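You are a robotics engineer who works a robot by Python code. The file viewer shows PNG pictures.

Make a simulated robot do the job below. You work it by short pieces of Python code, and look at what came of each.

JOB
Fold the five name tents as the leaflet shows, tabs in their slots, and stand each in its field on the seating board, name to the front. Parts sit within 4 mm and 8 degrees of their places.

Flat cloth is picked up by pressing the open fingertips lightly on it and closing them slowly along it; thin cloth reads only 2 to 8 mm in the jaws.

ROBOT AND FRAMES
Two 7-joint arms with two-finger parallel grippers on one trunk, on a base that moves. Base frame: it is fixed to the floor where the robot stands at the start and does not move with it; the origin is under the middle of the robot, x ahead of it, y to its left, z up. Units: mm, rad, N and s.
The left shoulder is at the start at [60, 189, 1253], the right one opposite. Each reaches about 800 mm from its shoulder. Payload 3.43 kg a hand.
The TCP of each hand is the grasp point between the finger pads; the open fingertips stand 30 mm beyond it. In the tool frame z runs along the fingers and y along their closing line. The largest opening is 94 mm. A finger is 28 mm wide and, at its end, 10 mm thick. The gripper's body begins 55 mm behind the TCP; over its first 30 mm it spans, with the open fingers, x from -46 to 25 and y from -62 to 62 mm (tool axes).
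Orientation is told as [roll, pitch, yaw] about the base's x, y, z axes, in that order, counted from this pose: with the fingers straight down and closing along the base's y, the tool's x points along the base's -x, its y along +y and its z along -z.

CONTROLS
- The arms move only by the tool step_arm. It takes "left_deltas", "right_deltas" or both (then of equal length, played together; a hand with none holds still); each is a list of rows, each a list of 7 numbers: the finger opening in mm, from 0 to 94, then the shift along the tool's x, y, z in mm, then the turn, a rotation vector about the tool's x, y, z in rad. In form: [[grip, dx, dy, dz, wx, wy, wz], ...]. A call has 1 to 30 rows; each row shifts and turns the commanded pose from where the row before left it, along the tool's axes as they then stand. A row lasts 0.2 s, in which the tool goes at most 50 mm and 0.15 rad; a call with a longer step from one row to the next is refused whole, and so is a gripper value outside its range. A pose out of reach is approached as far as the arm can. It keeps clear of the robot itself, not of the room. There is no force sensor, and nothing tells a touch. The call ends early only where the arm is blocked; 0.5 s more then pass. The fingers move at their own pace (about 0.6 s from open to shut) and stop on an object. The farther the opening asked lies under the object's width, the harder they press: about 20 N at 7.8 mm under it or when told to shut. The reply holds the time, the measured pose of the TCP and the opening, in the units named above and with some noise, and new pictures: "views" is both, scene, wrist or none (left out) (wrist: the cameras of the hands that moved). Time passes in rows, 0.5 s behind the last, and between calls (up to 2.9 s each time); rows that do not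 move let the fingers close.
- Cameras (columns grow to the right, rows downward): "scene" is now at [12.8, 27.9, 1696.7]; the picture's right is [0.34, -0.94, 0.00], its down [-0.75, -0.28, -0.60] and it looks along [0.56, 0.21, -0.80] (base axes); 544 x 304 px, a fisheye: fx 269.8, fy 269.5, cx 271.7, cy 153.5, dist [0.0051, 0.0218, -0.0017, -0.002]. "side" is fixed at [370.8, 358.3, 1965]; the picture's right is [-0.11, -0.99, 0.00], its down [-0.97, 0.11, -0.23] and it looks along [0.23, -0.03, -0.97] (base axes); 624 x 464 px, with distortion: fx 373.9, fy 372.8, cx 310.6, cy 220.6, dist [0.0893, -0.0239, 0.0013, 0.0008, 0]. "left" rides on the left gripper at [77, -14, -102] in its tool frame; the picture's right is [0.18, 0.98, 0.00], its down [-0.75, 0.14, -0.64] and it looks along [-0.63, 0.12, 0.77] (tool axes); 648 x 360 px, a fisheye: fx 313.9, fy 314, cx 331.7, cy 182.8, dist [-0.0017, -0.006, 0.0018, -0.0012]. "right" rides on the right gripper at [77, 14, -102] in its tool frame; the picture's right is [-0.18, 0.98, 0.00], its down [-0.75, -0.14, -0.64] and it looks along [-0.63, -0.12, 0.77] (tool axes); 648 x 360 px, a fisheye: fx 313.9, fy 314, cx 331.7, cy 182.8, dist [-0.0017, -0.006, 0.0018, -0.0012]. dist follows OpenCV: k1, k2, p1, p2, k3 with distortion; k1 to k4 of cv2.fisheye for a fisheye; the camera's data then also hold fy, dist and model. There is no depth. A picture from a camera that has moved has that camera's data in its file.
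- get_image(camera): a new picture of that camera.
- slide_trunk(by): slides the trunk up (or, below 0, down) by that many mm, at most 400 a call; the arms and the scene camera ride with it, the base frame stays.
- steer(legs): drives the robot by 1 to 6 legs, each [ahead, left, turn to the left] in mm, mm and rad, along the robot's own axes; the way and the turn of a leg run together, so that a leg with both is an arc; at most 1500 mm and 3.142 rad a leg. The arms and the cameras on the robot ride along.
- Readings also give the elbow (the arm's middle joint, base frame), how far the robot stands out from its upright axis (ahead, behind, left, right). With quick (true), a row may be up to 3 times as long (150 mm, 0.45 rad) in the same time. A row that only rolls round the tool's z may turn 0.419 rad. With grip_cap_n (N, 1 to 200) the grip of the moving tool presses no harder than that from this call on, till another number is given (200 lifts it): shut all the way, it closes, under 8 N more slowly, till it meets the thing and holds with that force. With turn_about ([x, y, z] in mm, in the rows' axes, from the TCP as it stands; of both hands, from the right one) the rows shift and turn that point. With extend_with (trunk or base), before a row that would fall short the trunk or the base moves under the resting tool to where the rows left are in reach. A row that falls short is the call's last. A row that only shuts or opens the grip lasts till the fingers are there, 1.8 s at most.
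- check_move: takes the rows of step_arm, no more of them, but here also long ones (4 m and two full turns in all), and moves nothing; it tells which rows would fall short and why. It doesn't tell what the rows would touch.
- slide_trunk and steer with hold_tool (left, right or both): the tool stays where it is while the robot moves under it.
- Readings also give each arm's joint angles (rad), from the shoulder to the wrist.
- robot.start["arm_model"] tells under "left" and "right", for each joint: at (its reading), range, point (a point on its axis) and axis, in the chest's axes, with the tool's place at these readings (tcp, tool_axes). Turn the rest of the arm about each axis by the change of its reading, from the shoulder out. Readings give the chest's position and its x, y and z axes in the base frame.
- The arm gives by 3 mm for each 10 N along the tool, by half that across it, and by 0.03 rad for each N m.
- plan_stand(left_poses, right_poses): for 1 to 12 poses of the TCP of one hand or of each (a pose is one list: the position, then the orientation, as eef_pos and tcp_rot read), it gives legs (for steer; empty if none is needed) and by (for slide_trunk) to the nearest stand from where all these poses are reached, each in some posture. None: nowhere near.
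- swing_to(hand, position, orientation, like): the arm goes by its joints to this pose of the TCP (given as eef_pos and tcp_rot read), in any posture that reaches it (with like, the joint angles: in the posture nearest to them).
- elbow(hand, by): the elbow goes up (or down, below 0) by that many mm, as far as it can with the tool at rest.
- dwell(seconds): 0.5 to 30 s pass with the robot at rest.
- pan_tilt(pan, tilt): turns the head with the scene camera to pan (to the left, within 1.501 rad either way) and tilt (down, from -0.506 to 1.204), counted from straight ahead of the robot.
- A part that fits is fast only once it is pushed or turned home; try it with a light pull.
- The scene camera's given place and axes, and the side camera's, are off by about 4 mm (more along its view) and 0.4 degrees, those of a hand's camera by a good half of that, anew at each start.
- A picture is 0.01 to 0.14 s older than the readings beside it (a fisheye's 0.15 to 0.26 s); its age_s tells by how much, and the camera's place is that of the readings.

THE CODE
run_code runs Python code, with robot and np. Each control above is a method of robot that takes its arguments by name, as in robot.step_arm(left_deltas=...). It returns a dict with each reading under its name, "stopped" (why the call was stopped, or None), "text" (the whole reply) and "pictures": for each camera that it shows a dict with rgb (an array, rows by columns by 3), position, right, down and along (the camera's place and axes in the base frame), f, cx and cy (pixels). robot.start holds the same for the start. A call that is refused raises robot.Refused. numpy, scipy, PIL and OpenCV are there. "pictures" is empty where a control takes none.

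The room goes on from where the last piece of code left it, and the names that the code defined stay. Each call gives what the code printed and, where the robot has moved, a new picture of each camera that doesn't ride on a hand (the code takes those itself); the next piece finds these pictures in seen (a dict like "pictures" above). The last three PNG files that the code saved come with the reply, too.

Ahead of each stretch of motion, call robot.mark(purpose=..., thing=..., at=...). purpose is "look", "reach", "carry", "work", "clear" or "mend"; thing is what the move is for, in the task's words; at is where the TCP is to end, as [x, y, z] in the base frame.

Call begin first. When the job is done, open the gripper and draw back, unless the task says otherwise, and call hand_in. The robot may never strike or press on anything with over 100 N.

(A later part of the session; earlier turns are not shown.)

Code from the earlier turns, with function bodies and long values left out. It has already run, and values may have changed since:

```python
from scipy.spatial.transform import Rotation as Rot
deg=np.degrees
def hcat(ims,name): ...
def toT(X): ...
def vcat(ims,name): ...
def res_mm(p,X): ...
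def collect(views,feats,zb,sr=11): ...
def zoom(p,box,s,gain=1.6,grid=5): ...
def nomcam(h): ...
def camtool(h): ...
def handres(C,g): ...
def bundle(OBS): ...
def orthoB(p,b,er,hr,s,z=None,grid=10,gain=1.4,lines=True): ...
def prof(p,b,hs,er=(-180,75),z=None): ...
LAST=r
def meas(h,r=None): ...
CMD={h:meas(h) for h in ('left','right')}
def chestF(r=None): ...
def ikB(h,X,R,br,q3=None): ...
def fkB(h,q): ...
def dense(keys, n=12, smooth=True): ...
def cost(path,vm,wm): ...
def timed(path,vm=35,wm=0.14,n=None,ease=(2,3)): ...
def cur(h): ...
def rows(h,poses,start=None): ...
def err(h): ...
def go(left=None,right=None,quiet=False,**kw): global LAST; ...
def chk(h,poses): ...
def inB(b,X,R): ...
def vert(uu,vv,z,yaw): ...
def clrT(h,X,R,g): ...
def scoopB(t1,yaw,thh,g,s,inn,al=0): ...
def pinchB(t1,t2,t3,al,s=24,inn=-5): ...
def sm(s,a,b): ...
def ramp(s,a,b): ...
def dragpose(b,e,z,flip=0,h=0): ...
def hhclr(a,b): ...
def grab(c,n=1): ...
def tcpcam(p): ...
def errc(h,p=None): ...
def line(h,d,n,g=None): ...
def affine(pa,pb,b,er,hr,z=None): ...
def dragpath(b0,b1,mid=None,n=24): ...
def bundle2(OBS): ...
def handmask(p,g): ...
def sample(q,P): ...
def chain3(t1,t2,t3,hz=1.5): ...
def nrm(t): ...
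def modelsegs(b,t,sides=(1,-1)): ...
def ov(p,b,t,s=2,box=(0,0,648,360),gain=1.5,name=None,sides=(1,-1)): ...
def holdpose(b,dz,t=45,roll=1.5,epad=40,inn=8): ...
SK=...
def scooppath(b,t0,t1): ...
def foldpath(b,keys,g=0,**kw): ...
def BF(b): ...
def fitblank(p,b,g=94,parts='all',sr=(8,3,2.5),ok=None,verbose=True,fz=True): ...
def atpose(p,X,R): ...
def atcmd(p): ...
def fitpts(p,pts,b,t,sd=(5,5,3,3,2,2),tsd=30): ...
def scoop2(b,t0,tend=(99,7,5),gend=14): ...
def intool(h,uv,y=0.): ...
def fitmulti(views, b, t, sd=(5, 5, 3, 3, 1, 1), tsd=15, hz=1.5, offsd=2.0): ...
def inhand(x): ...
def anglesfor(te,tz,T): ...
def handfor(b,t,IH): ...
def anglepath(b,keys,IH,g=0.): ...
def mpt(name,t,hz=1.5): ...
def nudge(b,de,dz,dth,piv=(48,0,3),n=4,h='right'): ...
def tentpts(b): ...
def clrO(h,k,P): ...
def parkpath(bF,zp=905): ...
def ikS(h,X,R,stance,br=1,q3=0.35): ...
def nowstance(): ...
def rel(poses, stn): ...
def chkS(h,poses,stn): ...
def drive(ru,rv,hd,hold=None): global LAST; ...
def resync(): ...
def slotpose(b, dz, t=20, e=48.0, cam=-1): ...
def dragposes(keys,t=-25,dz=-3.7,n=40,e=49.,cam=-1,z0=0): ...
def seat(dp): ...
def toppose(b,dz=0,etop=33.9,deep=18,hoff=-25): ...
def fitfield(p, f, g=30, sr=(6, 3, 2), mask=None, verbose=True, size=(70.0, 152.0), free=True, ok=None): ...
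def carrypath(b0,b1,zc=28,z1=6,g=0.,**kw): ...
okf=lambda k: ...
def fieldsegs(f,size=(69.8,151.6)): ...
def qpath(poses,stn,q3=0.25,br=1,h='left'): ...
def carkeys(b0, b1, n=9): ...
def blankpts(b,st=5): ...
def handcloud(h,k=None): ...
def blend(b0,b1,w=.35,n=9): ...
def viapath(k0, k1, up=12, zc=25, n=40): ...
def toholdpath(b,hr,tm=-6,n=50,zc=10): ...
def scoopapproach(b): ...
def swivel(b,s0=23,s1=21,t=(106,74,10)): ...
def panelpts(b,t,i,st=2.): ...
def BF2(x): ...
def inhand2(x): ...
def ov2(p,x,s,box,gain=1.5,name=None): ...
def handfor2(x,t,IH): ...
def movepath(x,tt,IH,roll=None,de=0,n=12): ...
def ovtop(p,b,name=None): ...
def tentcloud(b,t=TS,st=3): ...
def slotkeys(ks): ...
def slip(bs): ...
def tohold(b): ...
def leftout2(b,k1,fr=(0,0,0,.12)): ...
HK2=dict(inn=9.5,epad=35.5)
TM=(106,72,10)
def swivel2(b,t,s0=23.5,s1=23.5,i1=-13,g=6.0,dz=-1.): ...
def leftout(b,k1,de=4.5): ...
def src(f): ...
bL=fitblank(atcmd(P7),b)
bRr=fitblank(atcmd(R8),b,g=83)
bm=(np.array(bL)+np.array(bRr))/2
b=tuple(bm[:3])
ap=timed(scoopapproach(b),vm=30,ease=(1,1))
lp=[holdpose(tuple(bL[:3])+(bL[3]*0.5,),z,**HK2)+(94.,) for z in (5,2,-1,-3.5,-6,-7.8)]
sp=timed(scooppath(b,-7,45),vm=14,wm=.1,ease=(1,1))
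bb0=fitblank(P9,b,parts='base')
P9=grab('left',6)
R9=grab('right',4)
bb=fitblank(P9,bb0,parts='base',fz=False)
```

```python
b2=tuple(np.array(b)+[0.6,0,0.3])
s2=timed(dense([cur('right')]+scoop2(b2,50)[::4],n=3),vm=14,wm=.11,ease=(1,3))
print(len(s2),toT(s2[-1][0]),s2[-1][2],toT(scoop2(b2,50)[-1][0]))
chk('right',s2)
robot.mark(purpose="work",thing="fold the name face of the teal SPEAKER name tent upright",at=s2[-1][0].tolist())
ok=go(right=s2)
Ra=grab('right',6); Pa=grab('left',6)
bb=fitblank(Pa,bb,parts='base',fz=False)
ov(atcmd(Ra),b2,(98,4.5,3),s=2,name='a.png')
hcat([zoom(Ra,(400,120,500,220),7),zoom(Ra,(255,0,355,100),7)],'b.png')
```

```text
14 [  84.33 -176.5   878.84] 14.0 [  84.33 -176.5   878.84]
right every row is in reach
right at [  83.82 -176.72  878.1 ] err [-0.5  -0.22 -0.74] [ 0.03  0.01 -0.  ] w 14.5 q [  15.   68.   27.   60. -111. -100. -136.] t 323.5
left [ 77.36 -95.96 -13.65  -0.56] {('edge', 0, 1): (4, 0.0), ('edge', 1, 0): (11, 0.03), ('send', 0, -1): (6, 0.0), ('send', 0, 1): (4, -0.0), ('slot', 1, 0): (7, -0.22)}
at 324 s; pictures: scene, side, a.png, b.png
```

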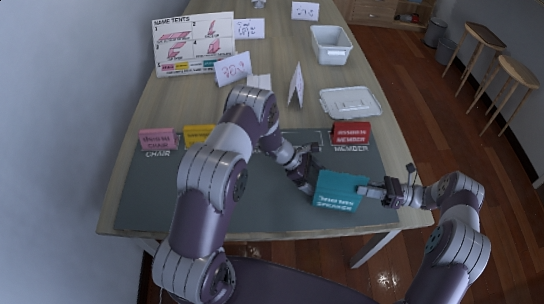

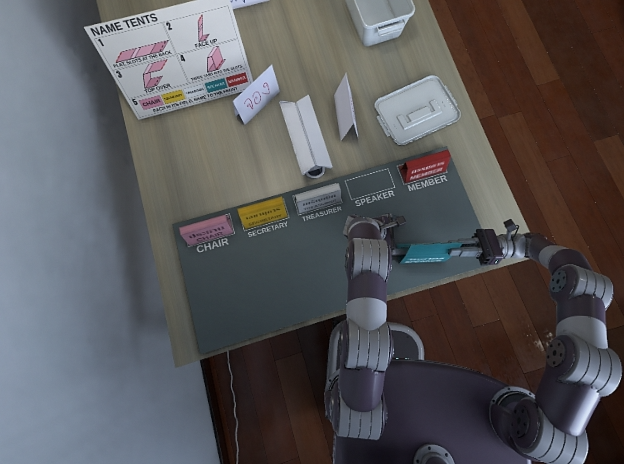

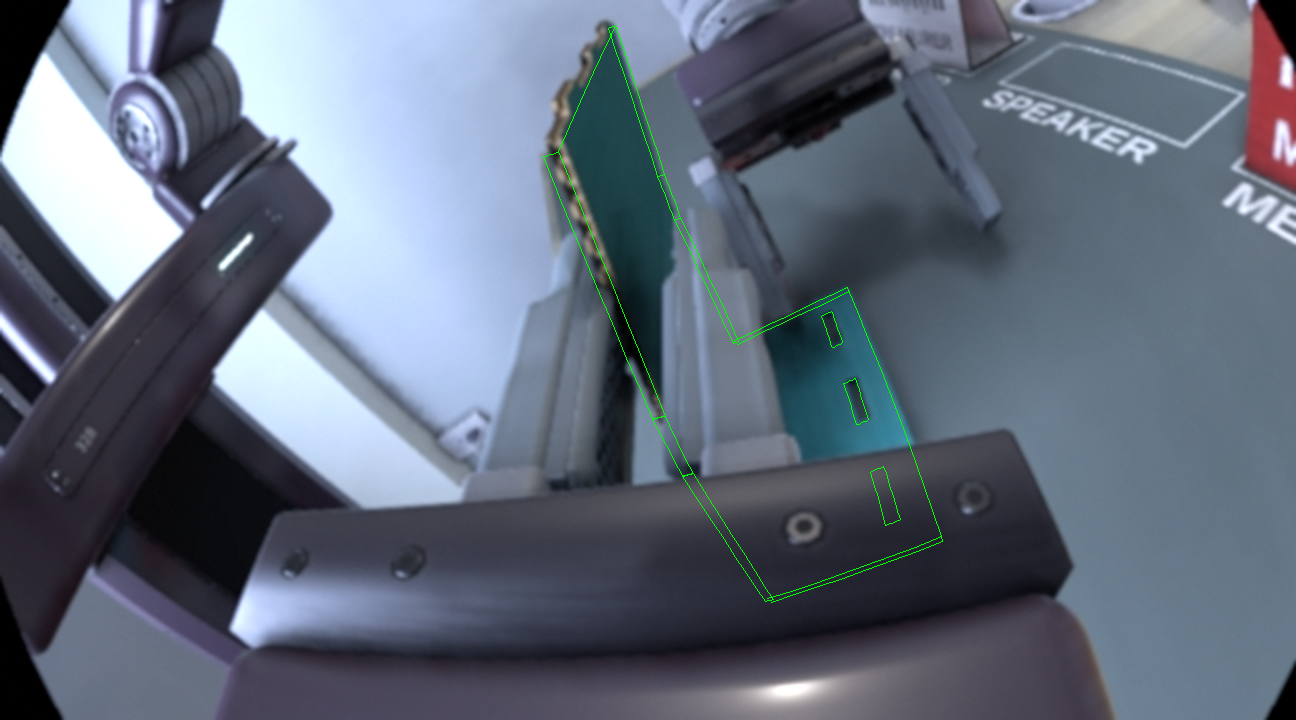

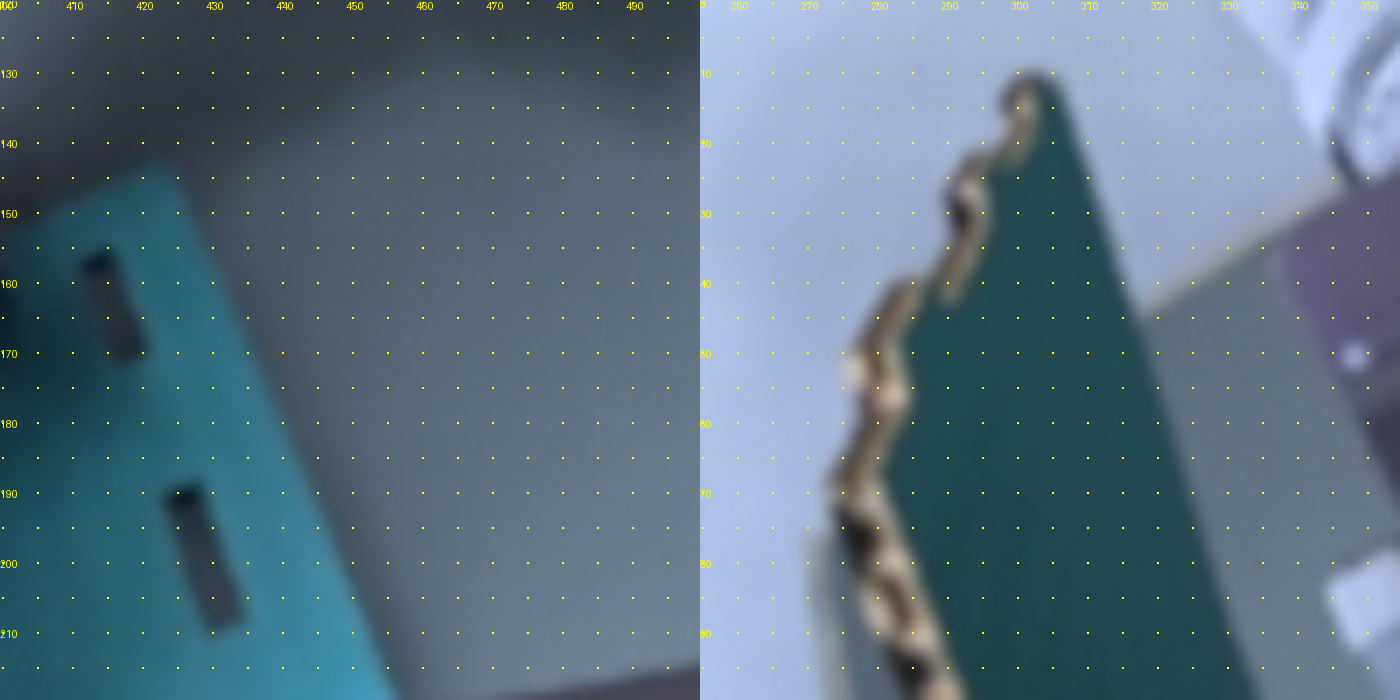

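```python
vR={('rear',1):(423.3,142.6),('slot',47.7):(415.8,163.6),('slot',0):(428.5,199.6),('sh',-1):(280.3,70.5),('sh',1):(306,11.5)}
x=fitpts(atcmd(Ra),vR,b2,(98,4.5,3),sd=(3,3,.4,1,.5,.3),tsd=4)
b3=(x[0]-0.2,x[1],x[2],x[3]-0.3); print(b3)
k=inB(b3,*pinchB(100,6,3,0,s=25)); print(toT(k[0]),toT(CMD['right'][0]),deg(Rot.from_matrix(k[1]@CMD['right'][1].T).as_rotvec()))
ov2(atcmd(Ra),x,2,(0,0,648,360),name='a.png')
```

```text
b [ 78.96 -96.53 -14.05   1.02] roll,pitch [-0.09  0.03] t [98.79  3.57  1.99] res 0.9
(np.float64(78.7555021838447), np.float64(-96.53179963839858), np.float64(-14.049742687999435), np.float64(0.7182397954519724))
[  86.45 -177.52  880.57] [  84.33 -176.5   878.84] [-0.14 -2.    0.56]
at 324 s; pictures: a.png
```

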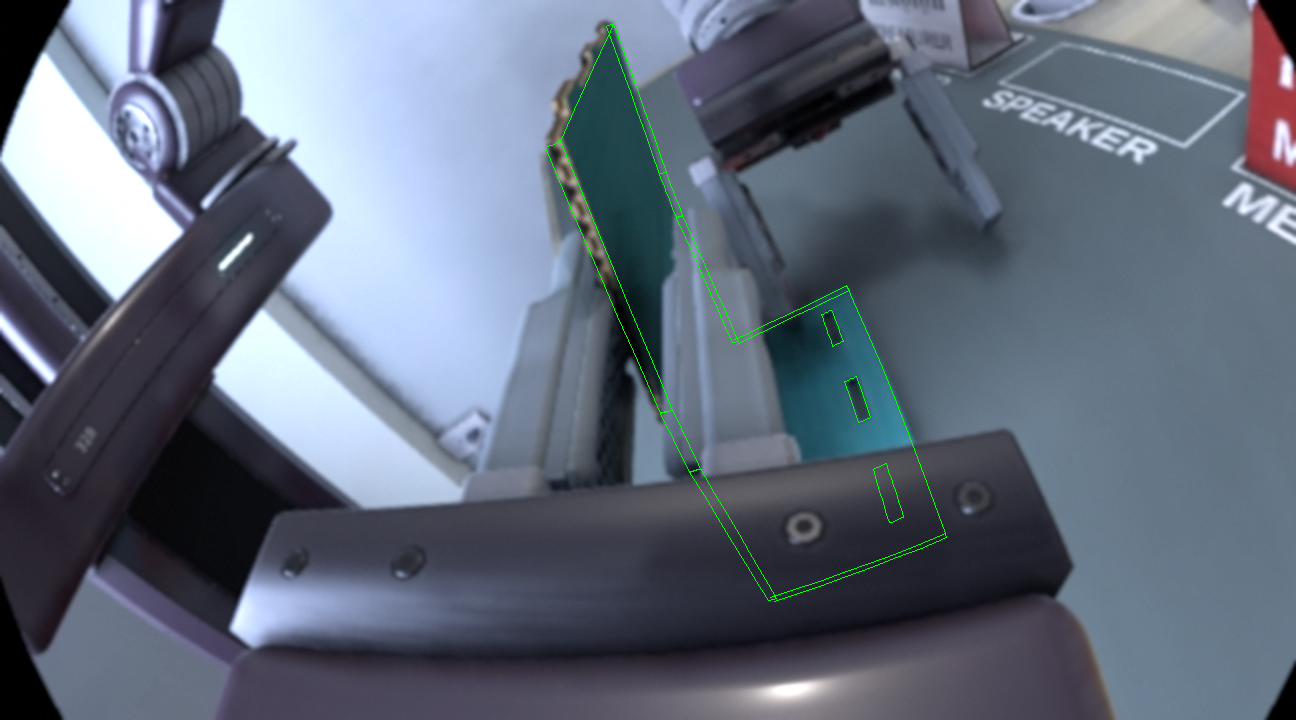

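```python
b3f=(b3[0],b3[1],b3[2],b3[3]+0.4)
fp=timed(foldpath(b3f,[(100,6,3,0),(107,30,6,0),(106,72,10,0)],s=24.5),vm=12,wm=.1)
robot.mark(purpose="work",thing="fold the top of the teal SPEAKER name tent over",at=fp[-1][0].tolist())
ok=go(right=[k+(7.,),k+(0.,)])
print(LAST['right_width'])
if ok and 1.2<LAST['right_width']<4:
    chk('right',fp)
    ok=go(right=fp)
Ra=grab('right',6); Pa=grab('left',6)
bb=fitblank(Pa,bb,parts='base',fz=False)
hcat([ov(Pa,bb,TM,s=1.3),ov(atcmd(Ra),b3,TM,s=1.3)],'b.png')
```

```text
right at [  85.77 -178.3   880.  ] err [-0.68 -0.77 -0.57] [-0.1  -0.02  0.08] w 2.2 q [  15.   68.   26.   60. -112. -100. -137.] t 324.1
2.2
right every row is in reach
right at [ 124.32 -186.56  832.  ] err [-0.53  0.58  0.12] [ 0.02  0.02 -0.12] w 2.3 q [  13.   90.    9.   47. -108. -102.  -50.] t 327.9
left [ 74.26 -95.15 -13.92  -0.56] {('edge', 0, 1): (4, -0.08), ('send', 0, -1): (2, -0.18), ('slot', 1, 0): (2, -0.0)}
at 328 s; pictures: scene, side, b.png
```

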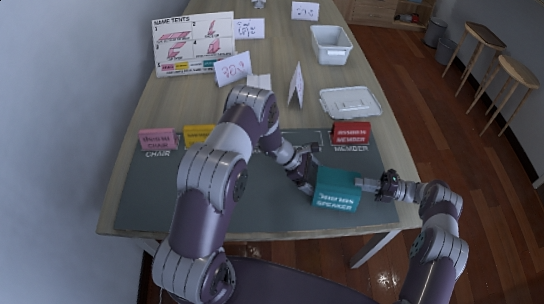

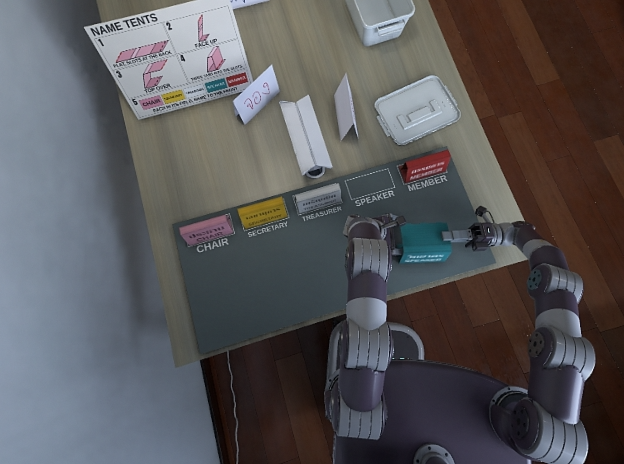

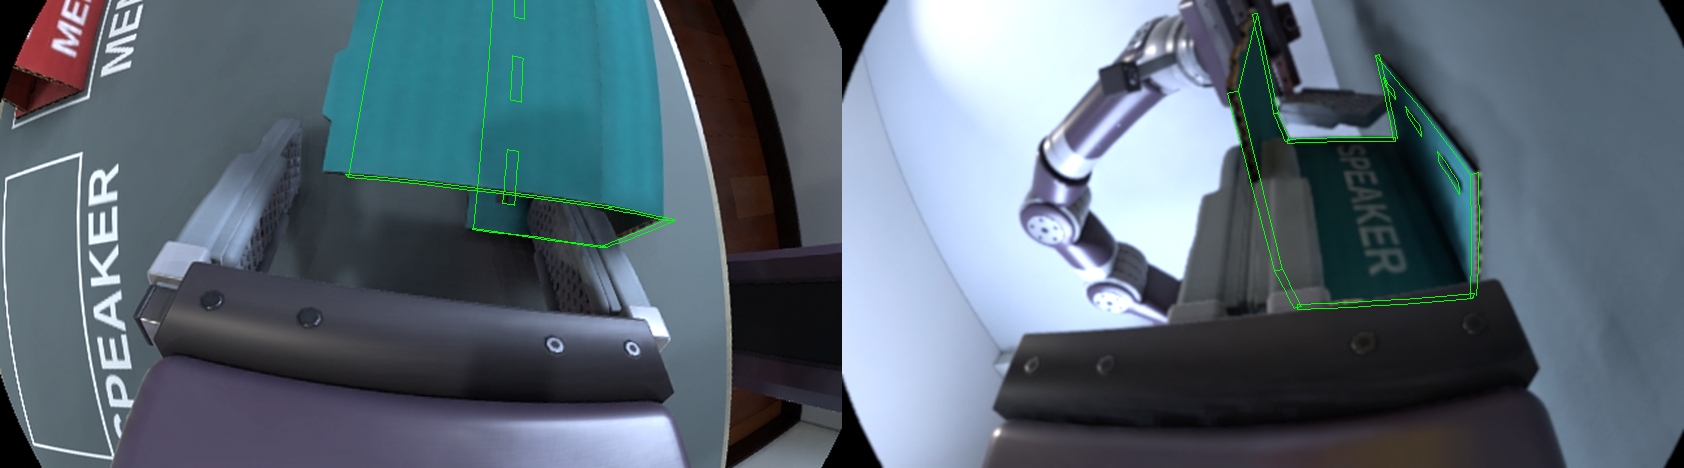

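```python
bb=(77.36,-95.96,-13.65,-0.56)
X,R,g=cur('right')
sw=timed(swivel2(b3f,TM,s0=24.5,s1=24.5),wm=.11,ease=(1,1))
sw=[(X,R,6.0)]+sw+[(sw[-1][0],sw[-1][1],0.)]
chk('right',sw)
robot.mark(purpose="work",thing="swivel the pinch on the back panel of the teal SPEAKER name tent",at=sw[-1][0].tolist())
ok=go(right=sw)
Rb_=grab('right',6); Pb=grab('left',6)
vcat([hcat([ov(Pb,bb,(111,62,12),s=1.3),ov(atcmd(Rb_),b3,(111,62,12),s=1.3)],'c.png')],'a.png') if False else hcat([ov(Pb,bb,(111,62,12),s=1.3),ov(atcmd(Rb_),b3,(111,62,12),s=1.3)],'a.png')
hcat([zoom(Rb_,(405,120,495,220),8,gain=2.2),zoom(Rb_,(280,30,350,130),8,gain=2.2)],'b.png')
hcat([zoom(Pb,(210,110,270,190),8,gain=2),zoom(Pb,(340,110,520,190),6,gain=2.2)],'c.png')
```

```text
right every row is in reach
right at [ 122.65 -194.59  830.6 ] err [-0.26  0.31 -0.28] [-0.36 -0.13  0.21] w 1.9 q [ 16.  67.  29.  77. -80. -84. -76.] t 330.6
at 331 s; pictures: scene, side, a.png, b.png, c.png
```

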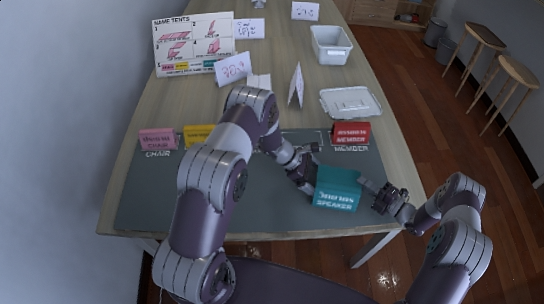

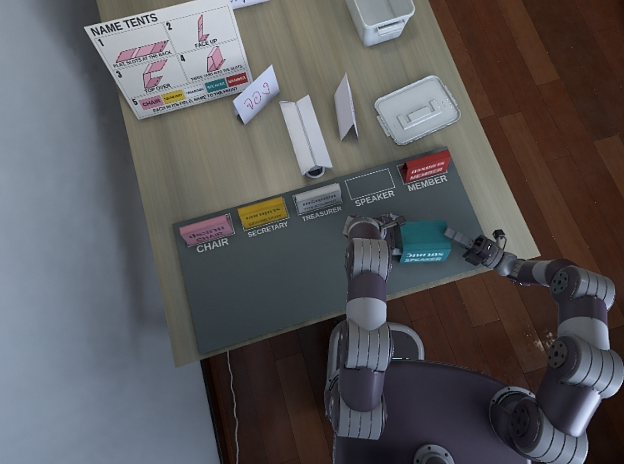

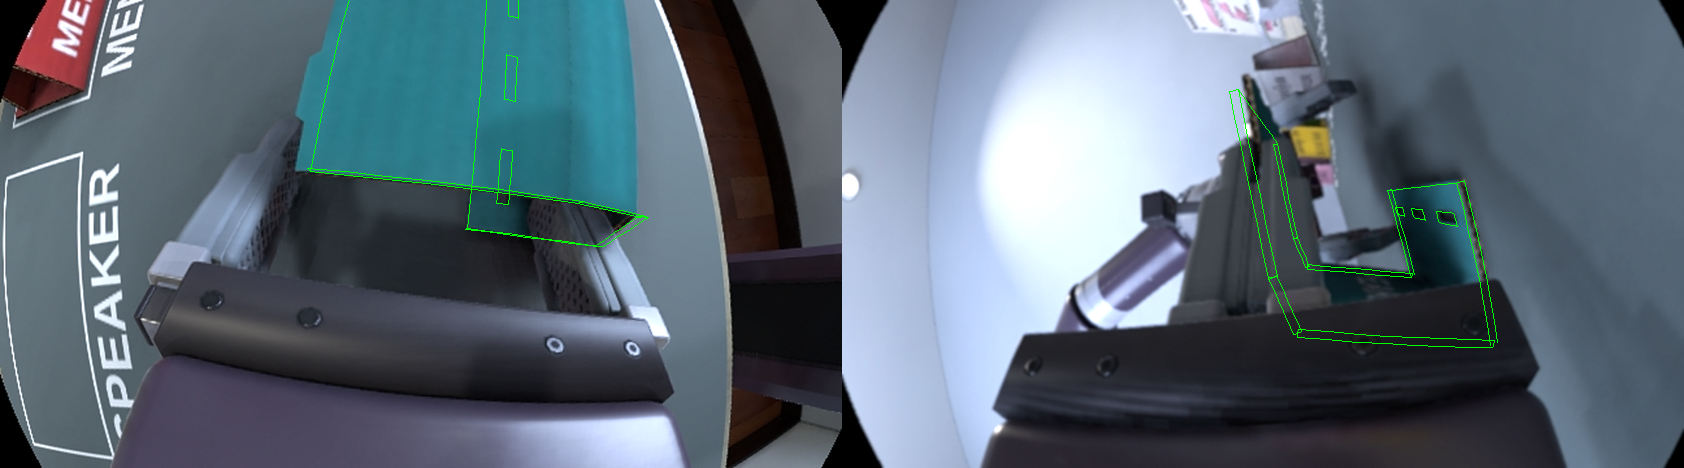

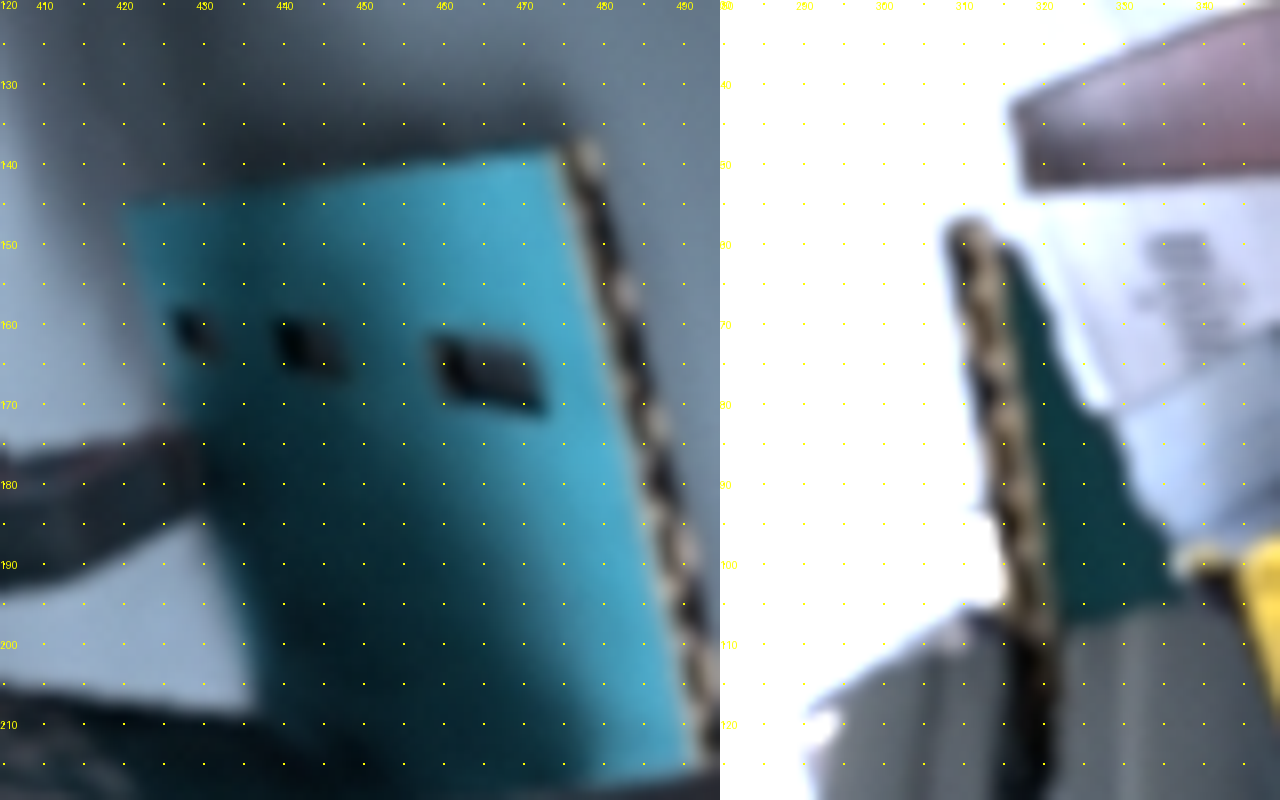

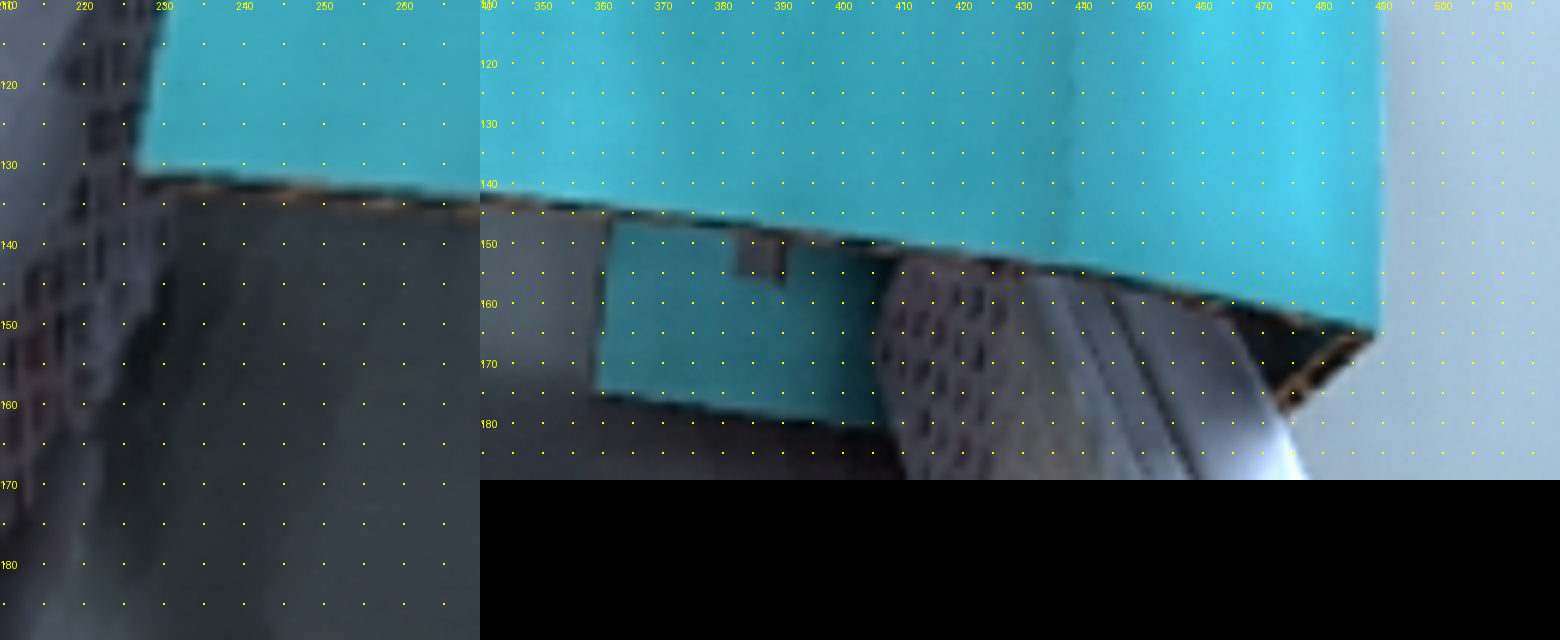

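```python
vR={('rear',1):(419.7,145),('rear',-1):(473.3,137.7),('slot',47.7):(428.8,161.3),('slot',0):(443.2,163.2),('slot',-47.7):(465.4,166.3),('h1',1):(437.5,208.5),('sho',-1):(307.6,57.8),('sh',-1):(313.3,56.5)}
vL={('rear',1):(358.5,175.2),('h2o',1):(489.8,164.8),('h3o',1):(436.5,154),('sho',1):(226.8,130.8)}
x=fitmulti([(atcmd(Rb_),vR),(Pb,vL)],b3,(111,62,12),sd=(3,3,1.5,2,1,.5))
IHp=inhand(x)
bR=tuple(x[:4]); tnow=tuple(x[6:9])
hcat([ov2(Pb,np.r_[x[:9]],1.3,(0,0,648,360)),ov2(atcmd(Rb_),x,1.3,(0,0,648,360))],'a.png')
ap,ts=anglepath(bR,[tnow,(107,66,45),(103.5,72,76)],IHp)
for t in ts[::6]+[ts[-1]]: print(np.round(t,1),chain3(*t)[3].round(1))
```

```text
b [ 79.62 -97.29 -14.     0.07] roll,pitch [ 0.05 -0.19] t [114.05  60.28  13.54] off [-1.71  0.87  0.42 -0.01 -0.2   0.31]
[ 0.   0.9  0.   0.5  0.8 -0.2  0.3 -0.4 -0.3 -0.9 -1.   0.3 -0.6  0.1  0.5  0.1 -0.9  0.4  0.2 -0.  -0.4  0.6  0.  -0.1  0.1  0.6 -0.2 -0.6  0.   0.1]
s,inn,n [ 13.45 -12.53  -0.68] tilt [ 0.    0.13 -0.05]
[114.1  60.3  13.5] [121.1   0.   62.3]
[111.9  61.7  21.5] [116.7   0.   55.1]
[109.9  63.2  29.7] [111.3   0.   47.4]
[108.2  64.7  38. ] [104.8   0.   39.4]
[106.8  66.3  46.5] [97.   0.  31.3]
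[105.6  67.9  55.1] [87.8  0.  23.6]
[104.5  69.6  64. ] [77.3  0.  16.8]
[103.7  71.4  73. ] [65.5  0.  11.3]
[103.5  72.   76. ] [61.3  0.   9.8]
at 331 s; pictures: a.png
```

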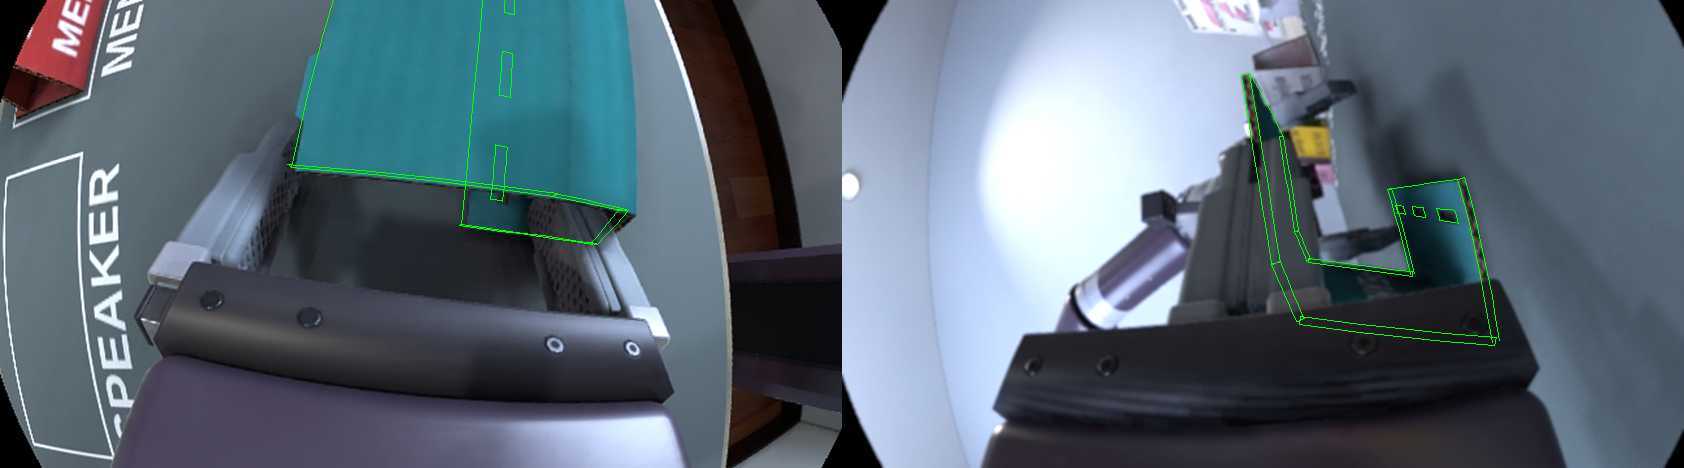

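```python
O,Rb=BF(bR); n=len(ap)
X0,R0c,_=cur('right'); print(X0-ap[0][0])
ap2=[(X+Rb@[-1.5*ramp(i/(n-1),0,.6),0,0],R,g) for i,(X,R,g) in enumerate(ap)]
tp=timed(ap2,vm=10,wm=.09)
print(len(tp),[round(float(clrT('right',*k)),1) for k in tp]); chk('right',tp)
robot.mark(purpose="work",thing="fold the back panel of the teal SPEAKER name tent down toward its slots",at=tp[-1][0].tolist())
ok=go(right=tp)
Rc=grab('right',6); Pc=grab('left',6)
hcat([ov(Pc,bb,(103.5,72,76),s=1.3),ov(atcmd(Rc),bR,(103.5,72,76),s=1.3)],'a.png')
zoom(Rc,(290,20,460,220),5,gain=2.0).save('b.png')
zoom(Pc,(330,110,520,210),7,gain=2.0).save('c.png')
```

```text
[0. 0. 0.]
15 [20.2, 21.3, 23.2, 25.2, 27.5, 27.3, 26.9, 26.8, 26.8, 27.0, 27.2, 27.4, 27.8, 28.1, 28.3]
right every row is in reach
right at [ 100.33 -188.78  822.6 ] err [-0.31  0.56 -0.88] [-0.16 -0.02 -0.17] w 1.9 q [  13.   60.   16.   85. -109.  -61.   -1.] t 333.8
at 334 s; pictures: scene, side, a.png, b.png, c.png
```

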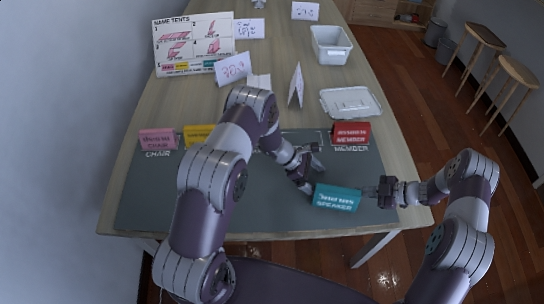

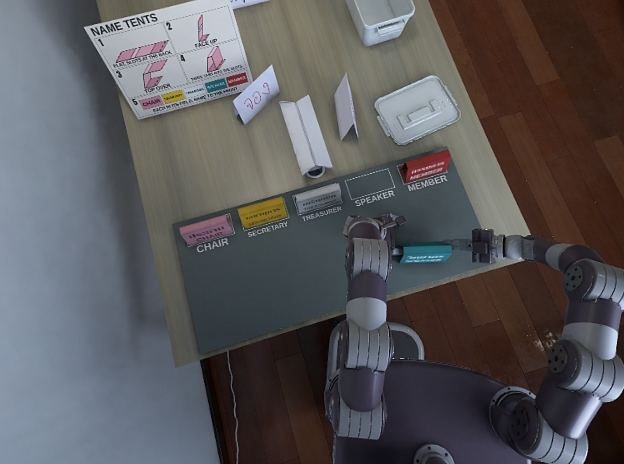

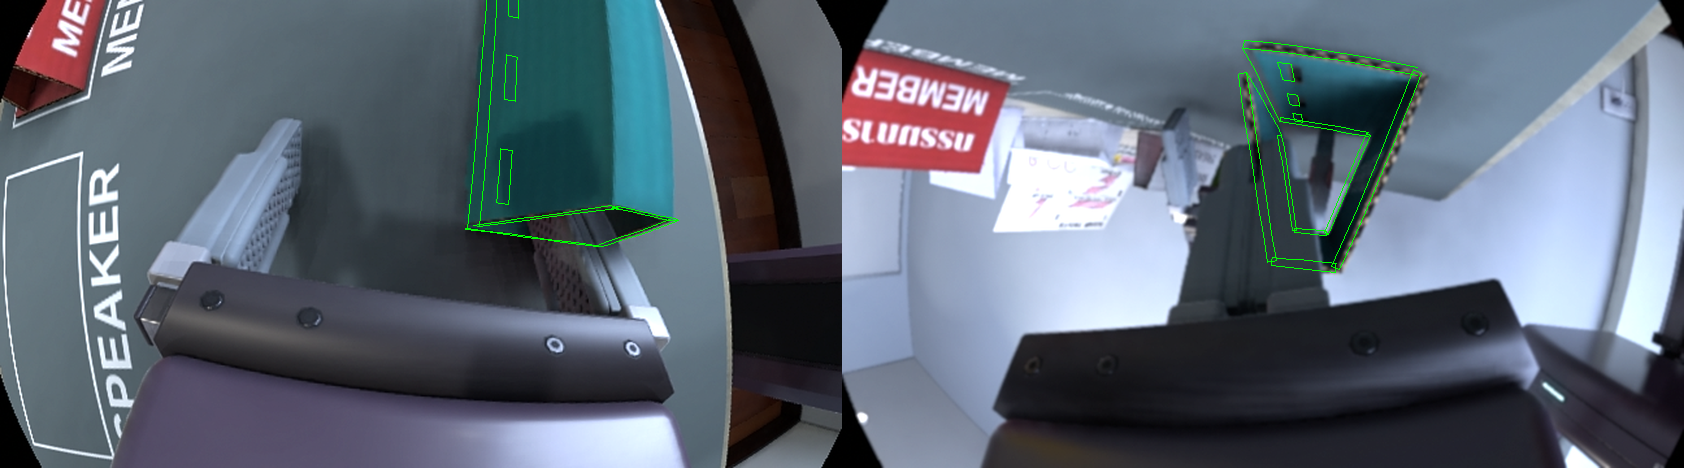

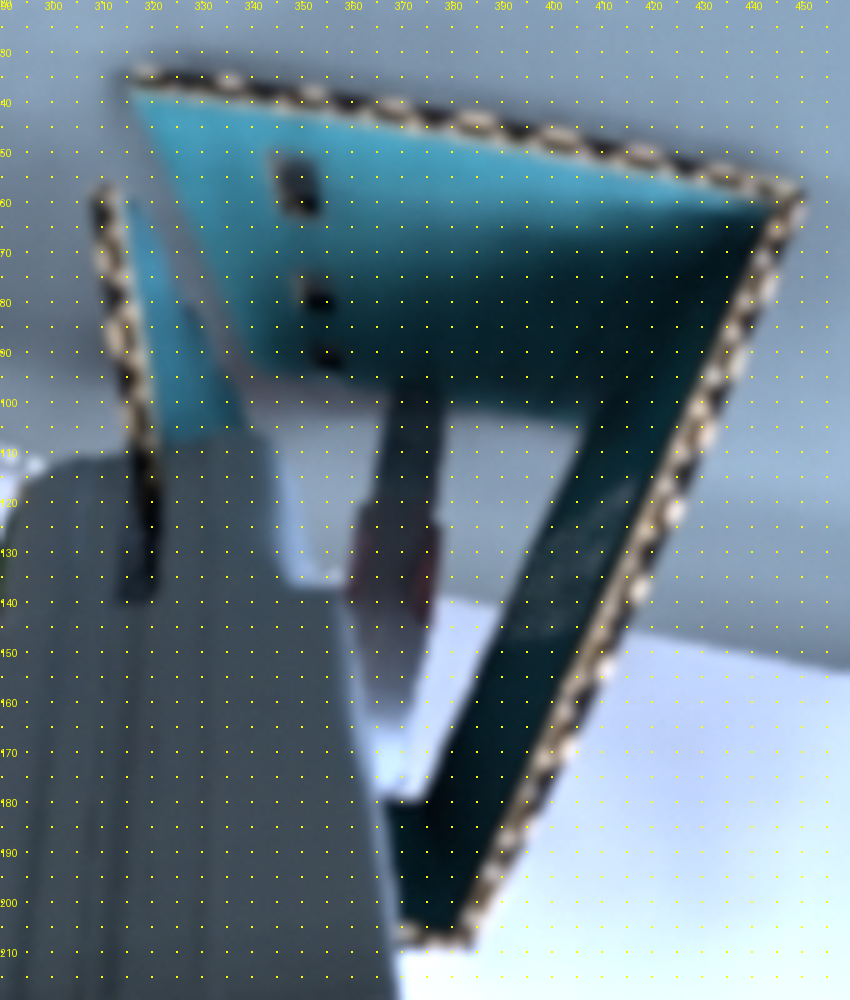

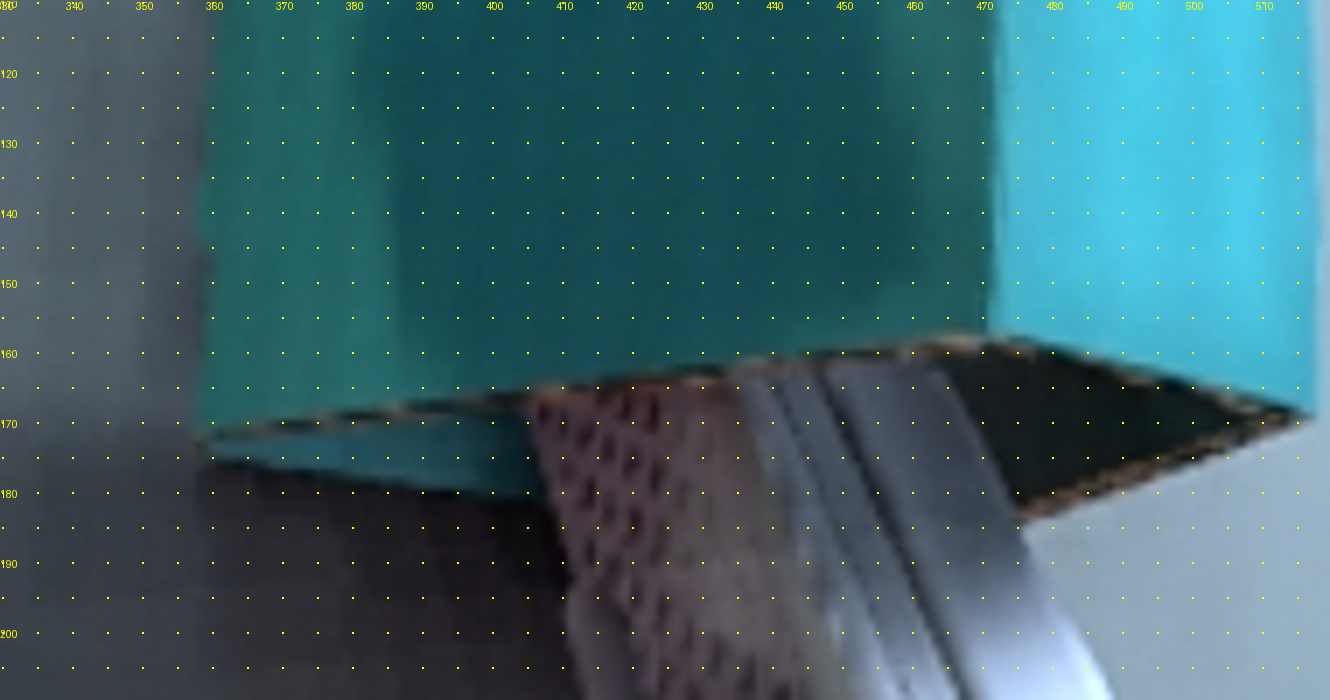

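```python
vR={('rear',-1):(315.3,38),('rear',1):(340.5,94),('h1',-1):(443,60.7),('h1',1):(406.5,104.8),('slot',-47.7):(348.8,56.7),('slot',0):(352.5,78.3),('slot',47.7):(355,91),('sh',-1):(313.3,56.5),('sho',-1):(307.5,58),('h2',1):(374.5,179.5),('h2',-1):(380,204.3)}
vL={('rear',1):(358.3,175.2),('sho',1):(357.3,171.3),('h3o',1):(470.5,157.3),('h2o',1):(517.7,168.5)}
x=fitmulti([(atcmd(Rc),vR),(Pc,vL)],bR,(103.5,72,76),sd=(5,5,4,4,4,1))
IH2=inhand2(x)
tt=anglesfor(48.2,5.5,265); print(tt)
mp=movepath(x,tt,IH2); print([toT(k[0]).round(1).tolist() for k in mp[::3]])
for f in np.linspace(0,1,6): print(chain3(*(x[6:9]+(tt-x[6:9])*f))[3].round(1))
ov2(atcmd(Rc),x,4,(280,10,470,220),gain=2,name='a.png')
```

```text
b [ 76.36 -96.01 -13.74   0.69] roll,pitch [-0.18  0.81] t [104.    71.57  74.7 ] off [ 1.49 -0.03 -1.4  -0.   -0.57 -0.01]
[-0.3  0.   0.7 -0.1  1.9 -0.3 -0.   1.5 -1.   0.5 -0.1 -0.7  0.2  0.5 -0.   0.5 -0.9  0.2 -1.  -2.2  0.9 -0.9  0.7 -0.  -0.7 -0.  -1.1 -0.  -0.5 -0.7  1.8
  0.7 -3.9 -0.2  1.9  0.2]
s,inn,n [ 13.56 -13.39  -0.42] tilt [ 0.15  0.56 -0.28] tab [63.38  0.   10.06] T 250.2697307046871
[105.78  70.17  89.05]
[[100.6, -189.3, 823.5], [100.4, -189.3, 823.0], [100.0, -189.2, 822.5], [99.7, -189.1, 822.1]]
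[63.4  0.  10.1]
[60.4  0.   8.8]
[57.4  0.   7.7]
[54.4  0.   6.8]
[51.3  0.   6.1]
[48.2  0.   5.5]
at 334 s; pictures: a.png
```

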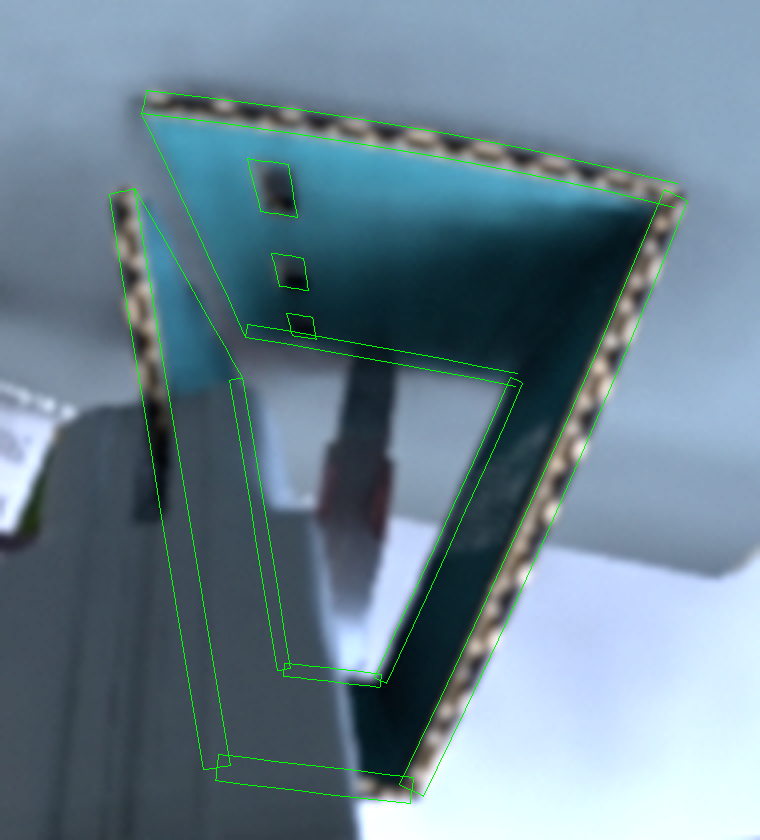

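```python
tp=timed(mp,vm=3,wm=.045)
robot.mark(purpose="work",thing="bring the tabs of the teal SPEAKER name tent over their slots",at=tp[-1][0].tolist())
ok=go(right=tp)
Rc=grab('right',6); Pc=grab('left',6)
zoom(Rc,(290,20,460,220),5,gain=2.0).save('b.png')
zoom(Pc,(330,30,520,210),6,gain=2.0).save('c.png')
zoom(Rc,(295,35,355,115),12,gain=2.0).save('a.png')
```

```text
right at [  99.48 -188.42  820.9 ] err [-0.04  0.65 -1.01] [-0.13 -0.11 -0.09] w 1.9 q [  12.   64.   11.   80. -120.  -65.   21.] t 335.9
at 336 s; pictures: scene, side, b.png, c.png, a.png
```

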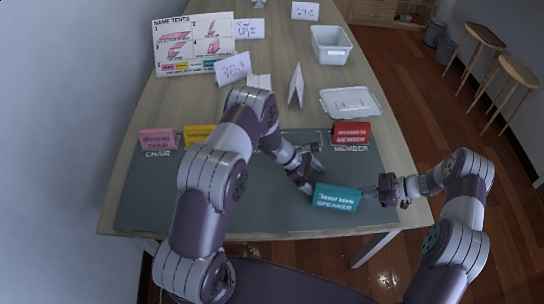

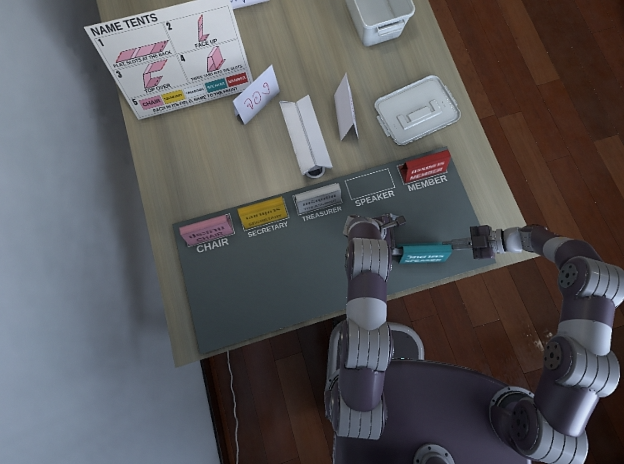

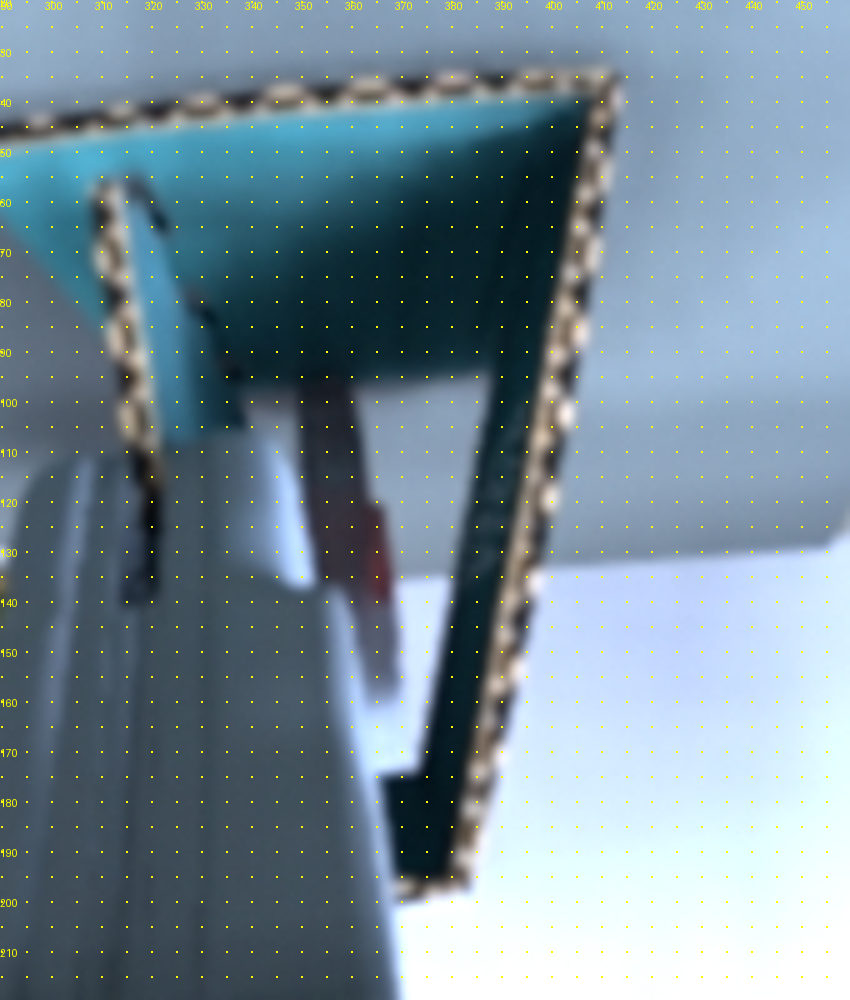

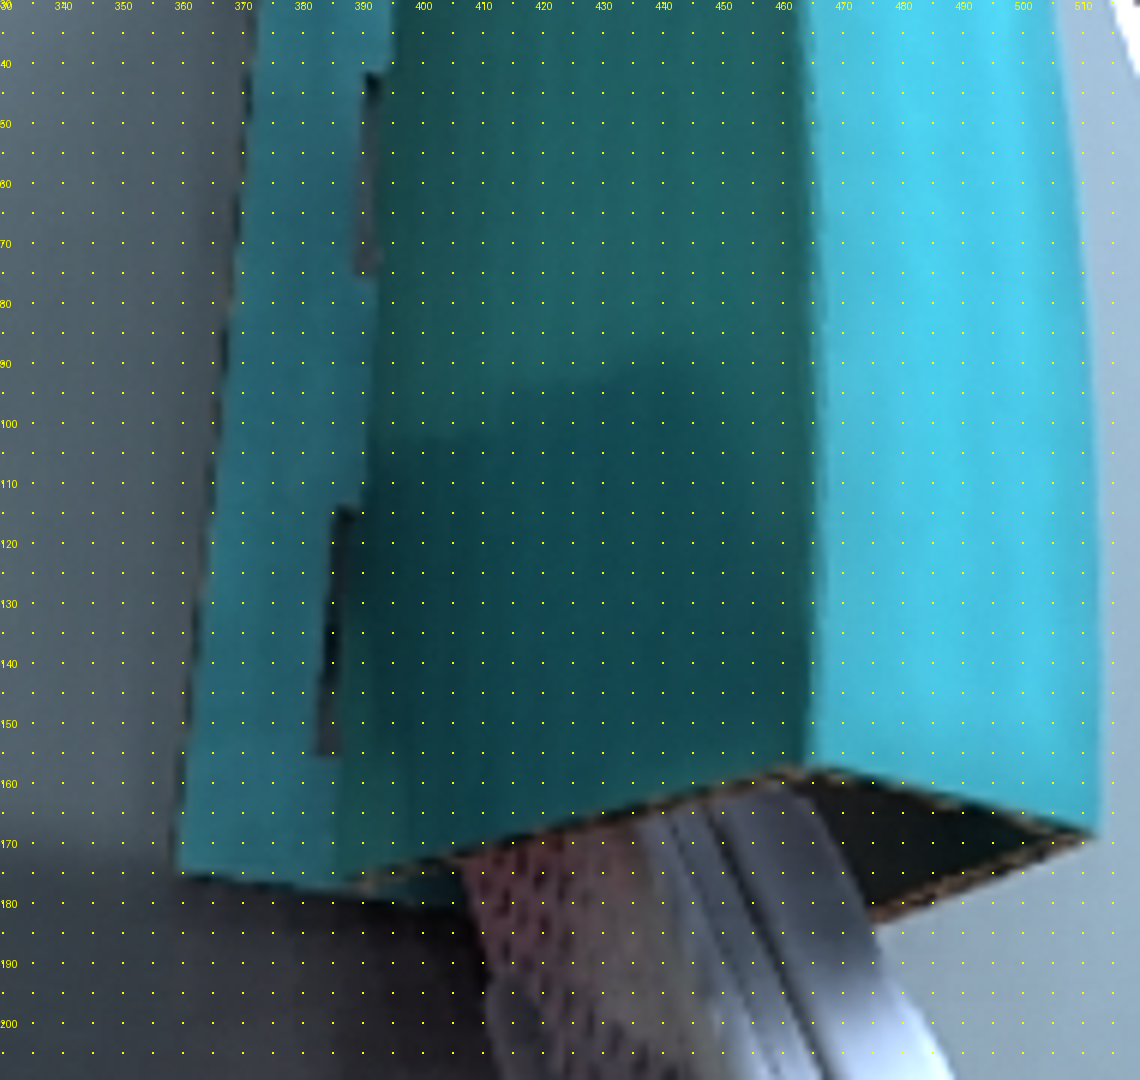

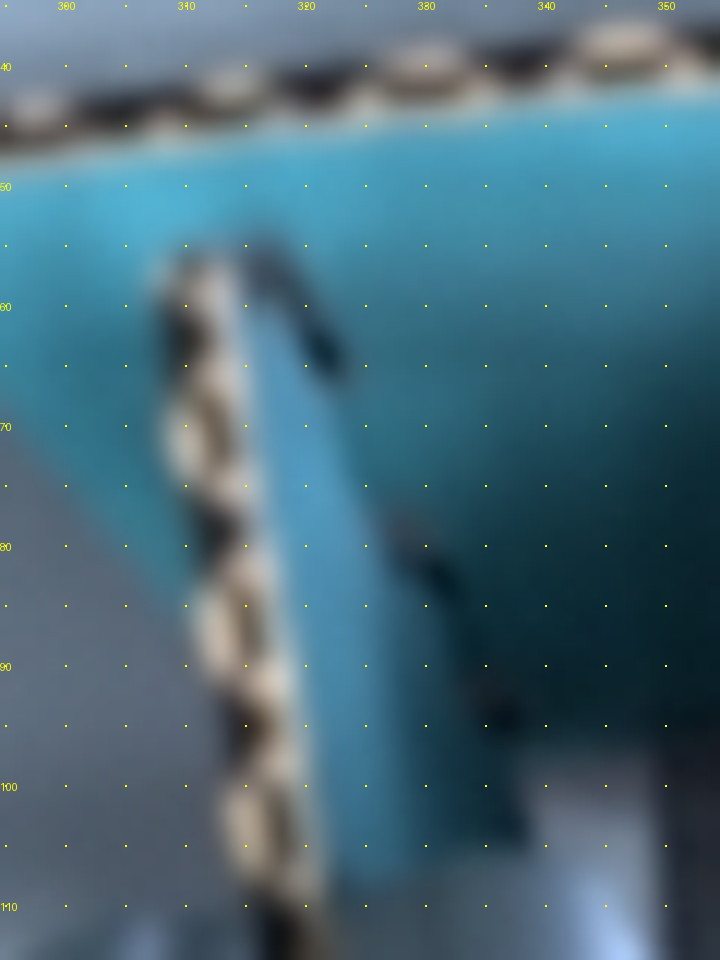

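```python
x3=x.copy(); x3[6:9]=tt
mp2=movepath(x3,(110.8,71,88.5),IH2,de=0.7); n=len(mp2)
print((mp2[0][0]-CMD['right'][0]).round(2), chain3(110.8,71,88.5)[3])
for f in np.linspace(0,1,5): print(chain3(*(tt+(np.array((110.8,71,88.5))-tt)*f))[3].round(1))
mp2=[(X-[0,0,2.6*ramp(i/(n-1),.3,1)],R,g) for i,(X,R,g) in enumerate(mp2)]
tp=timed(mp2,vm=2.2,wm=.045)
robot.mark(purpose="work",thing="press the three tabs of the teal SPEAKER name tent into their slots",at=tp[-1][0].tolist())
ok=go(right=tp)
Rc=grab('right',6); Pc=grab('left',6)
zoom(Rc,(270,20,440,220),5,gain=2.0).save('b.png')
zoom(Pc,(330,30,520,210),5,gain=2.0).save('c.png')
```

```text
[0. 0. 0.] [48.02  0.    0.95]
[48.2  0.   5.5]
[48.2  0.   4.4]
[48.2  0.   3.2]
[48.1  0.   2.1]
[48.  0.  1.]
right at [ 105.08 -191.68  816.9 ] err [ 0.1  -1.26  2.04] [ 0.18 -0.06 -0.18] w 1.9 q [  11.   68.    9.   76. -124.  -67.   30.] t 337.4
at 337 s; pictures: scene, side, b.png, c.png
```

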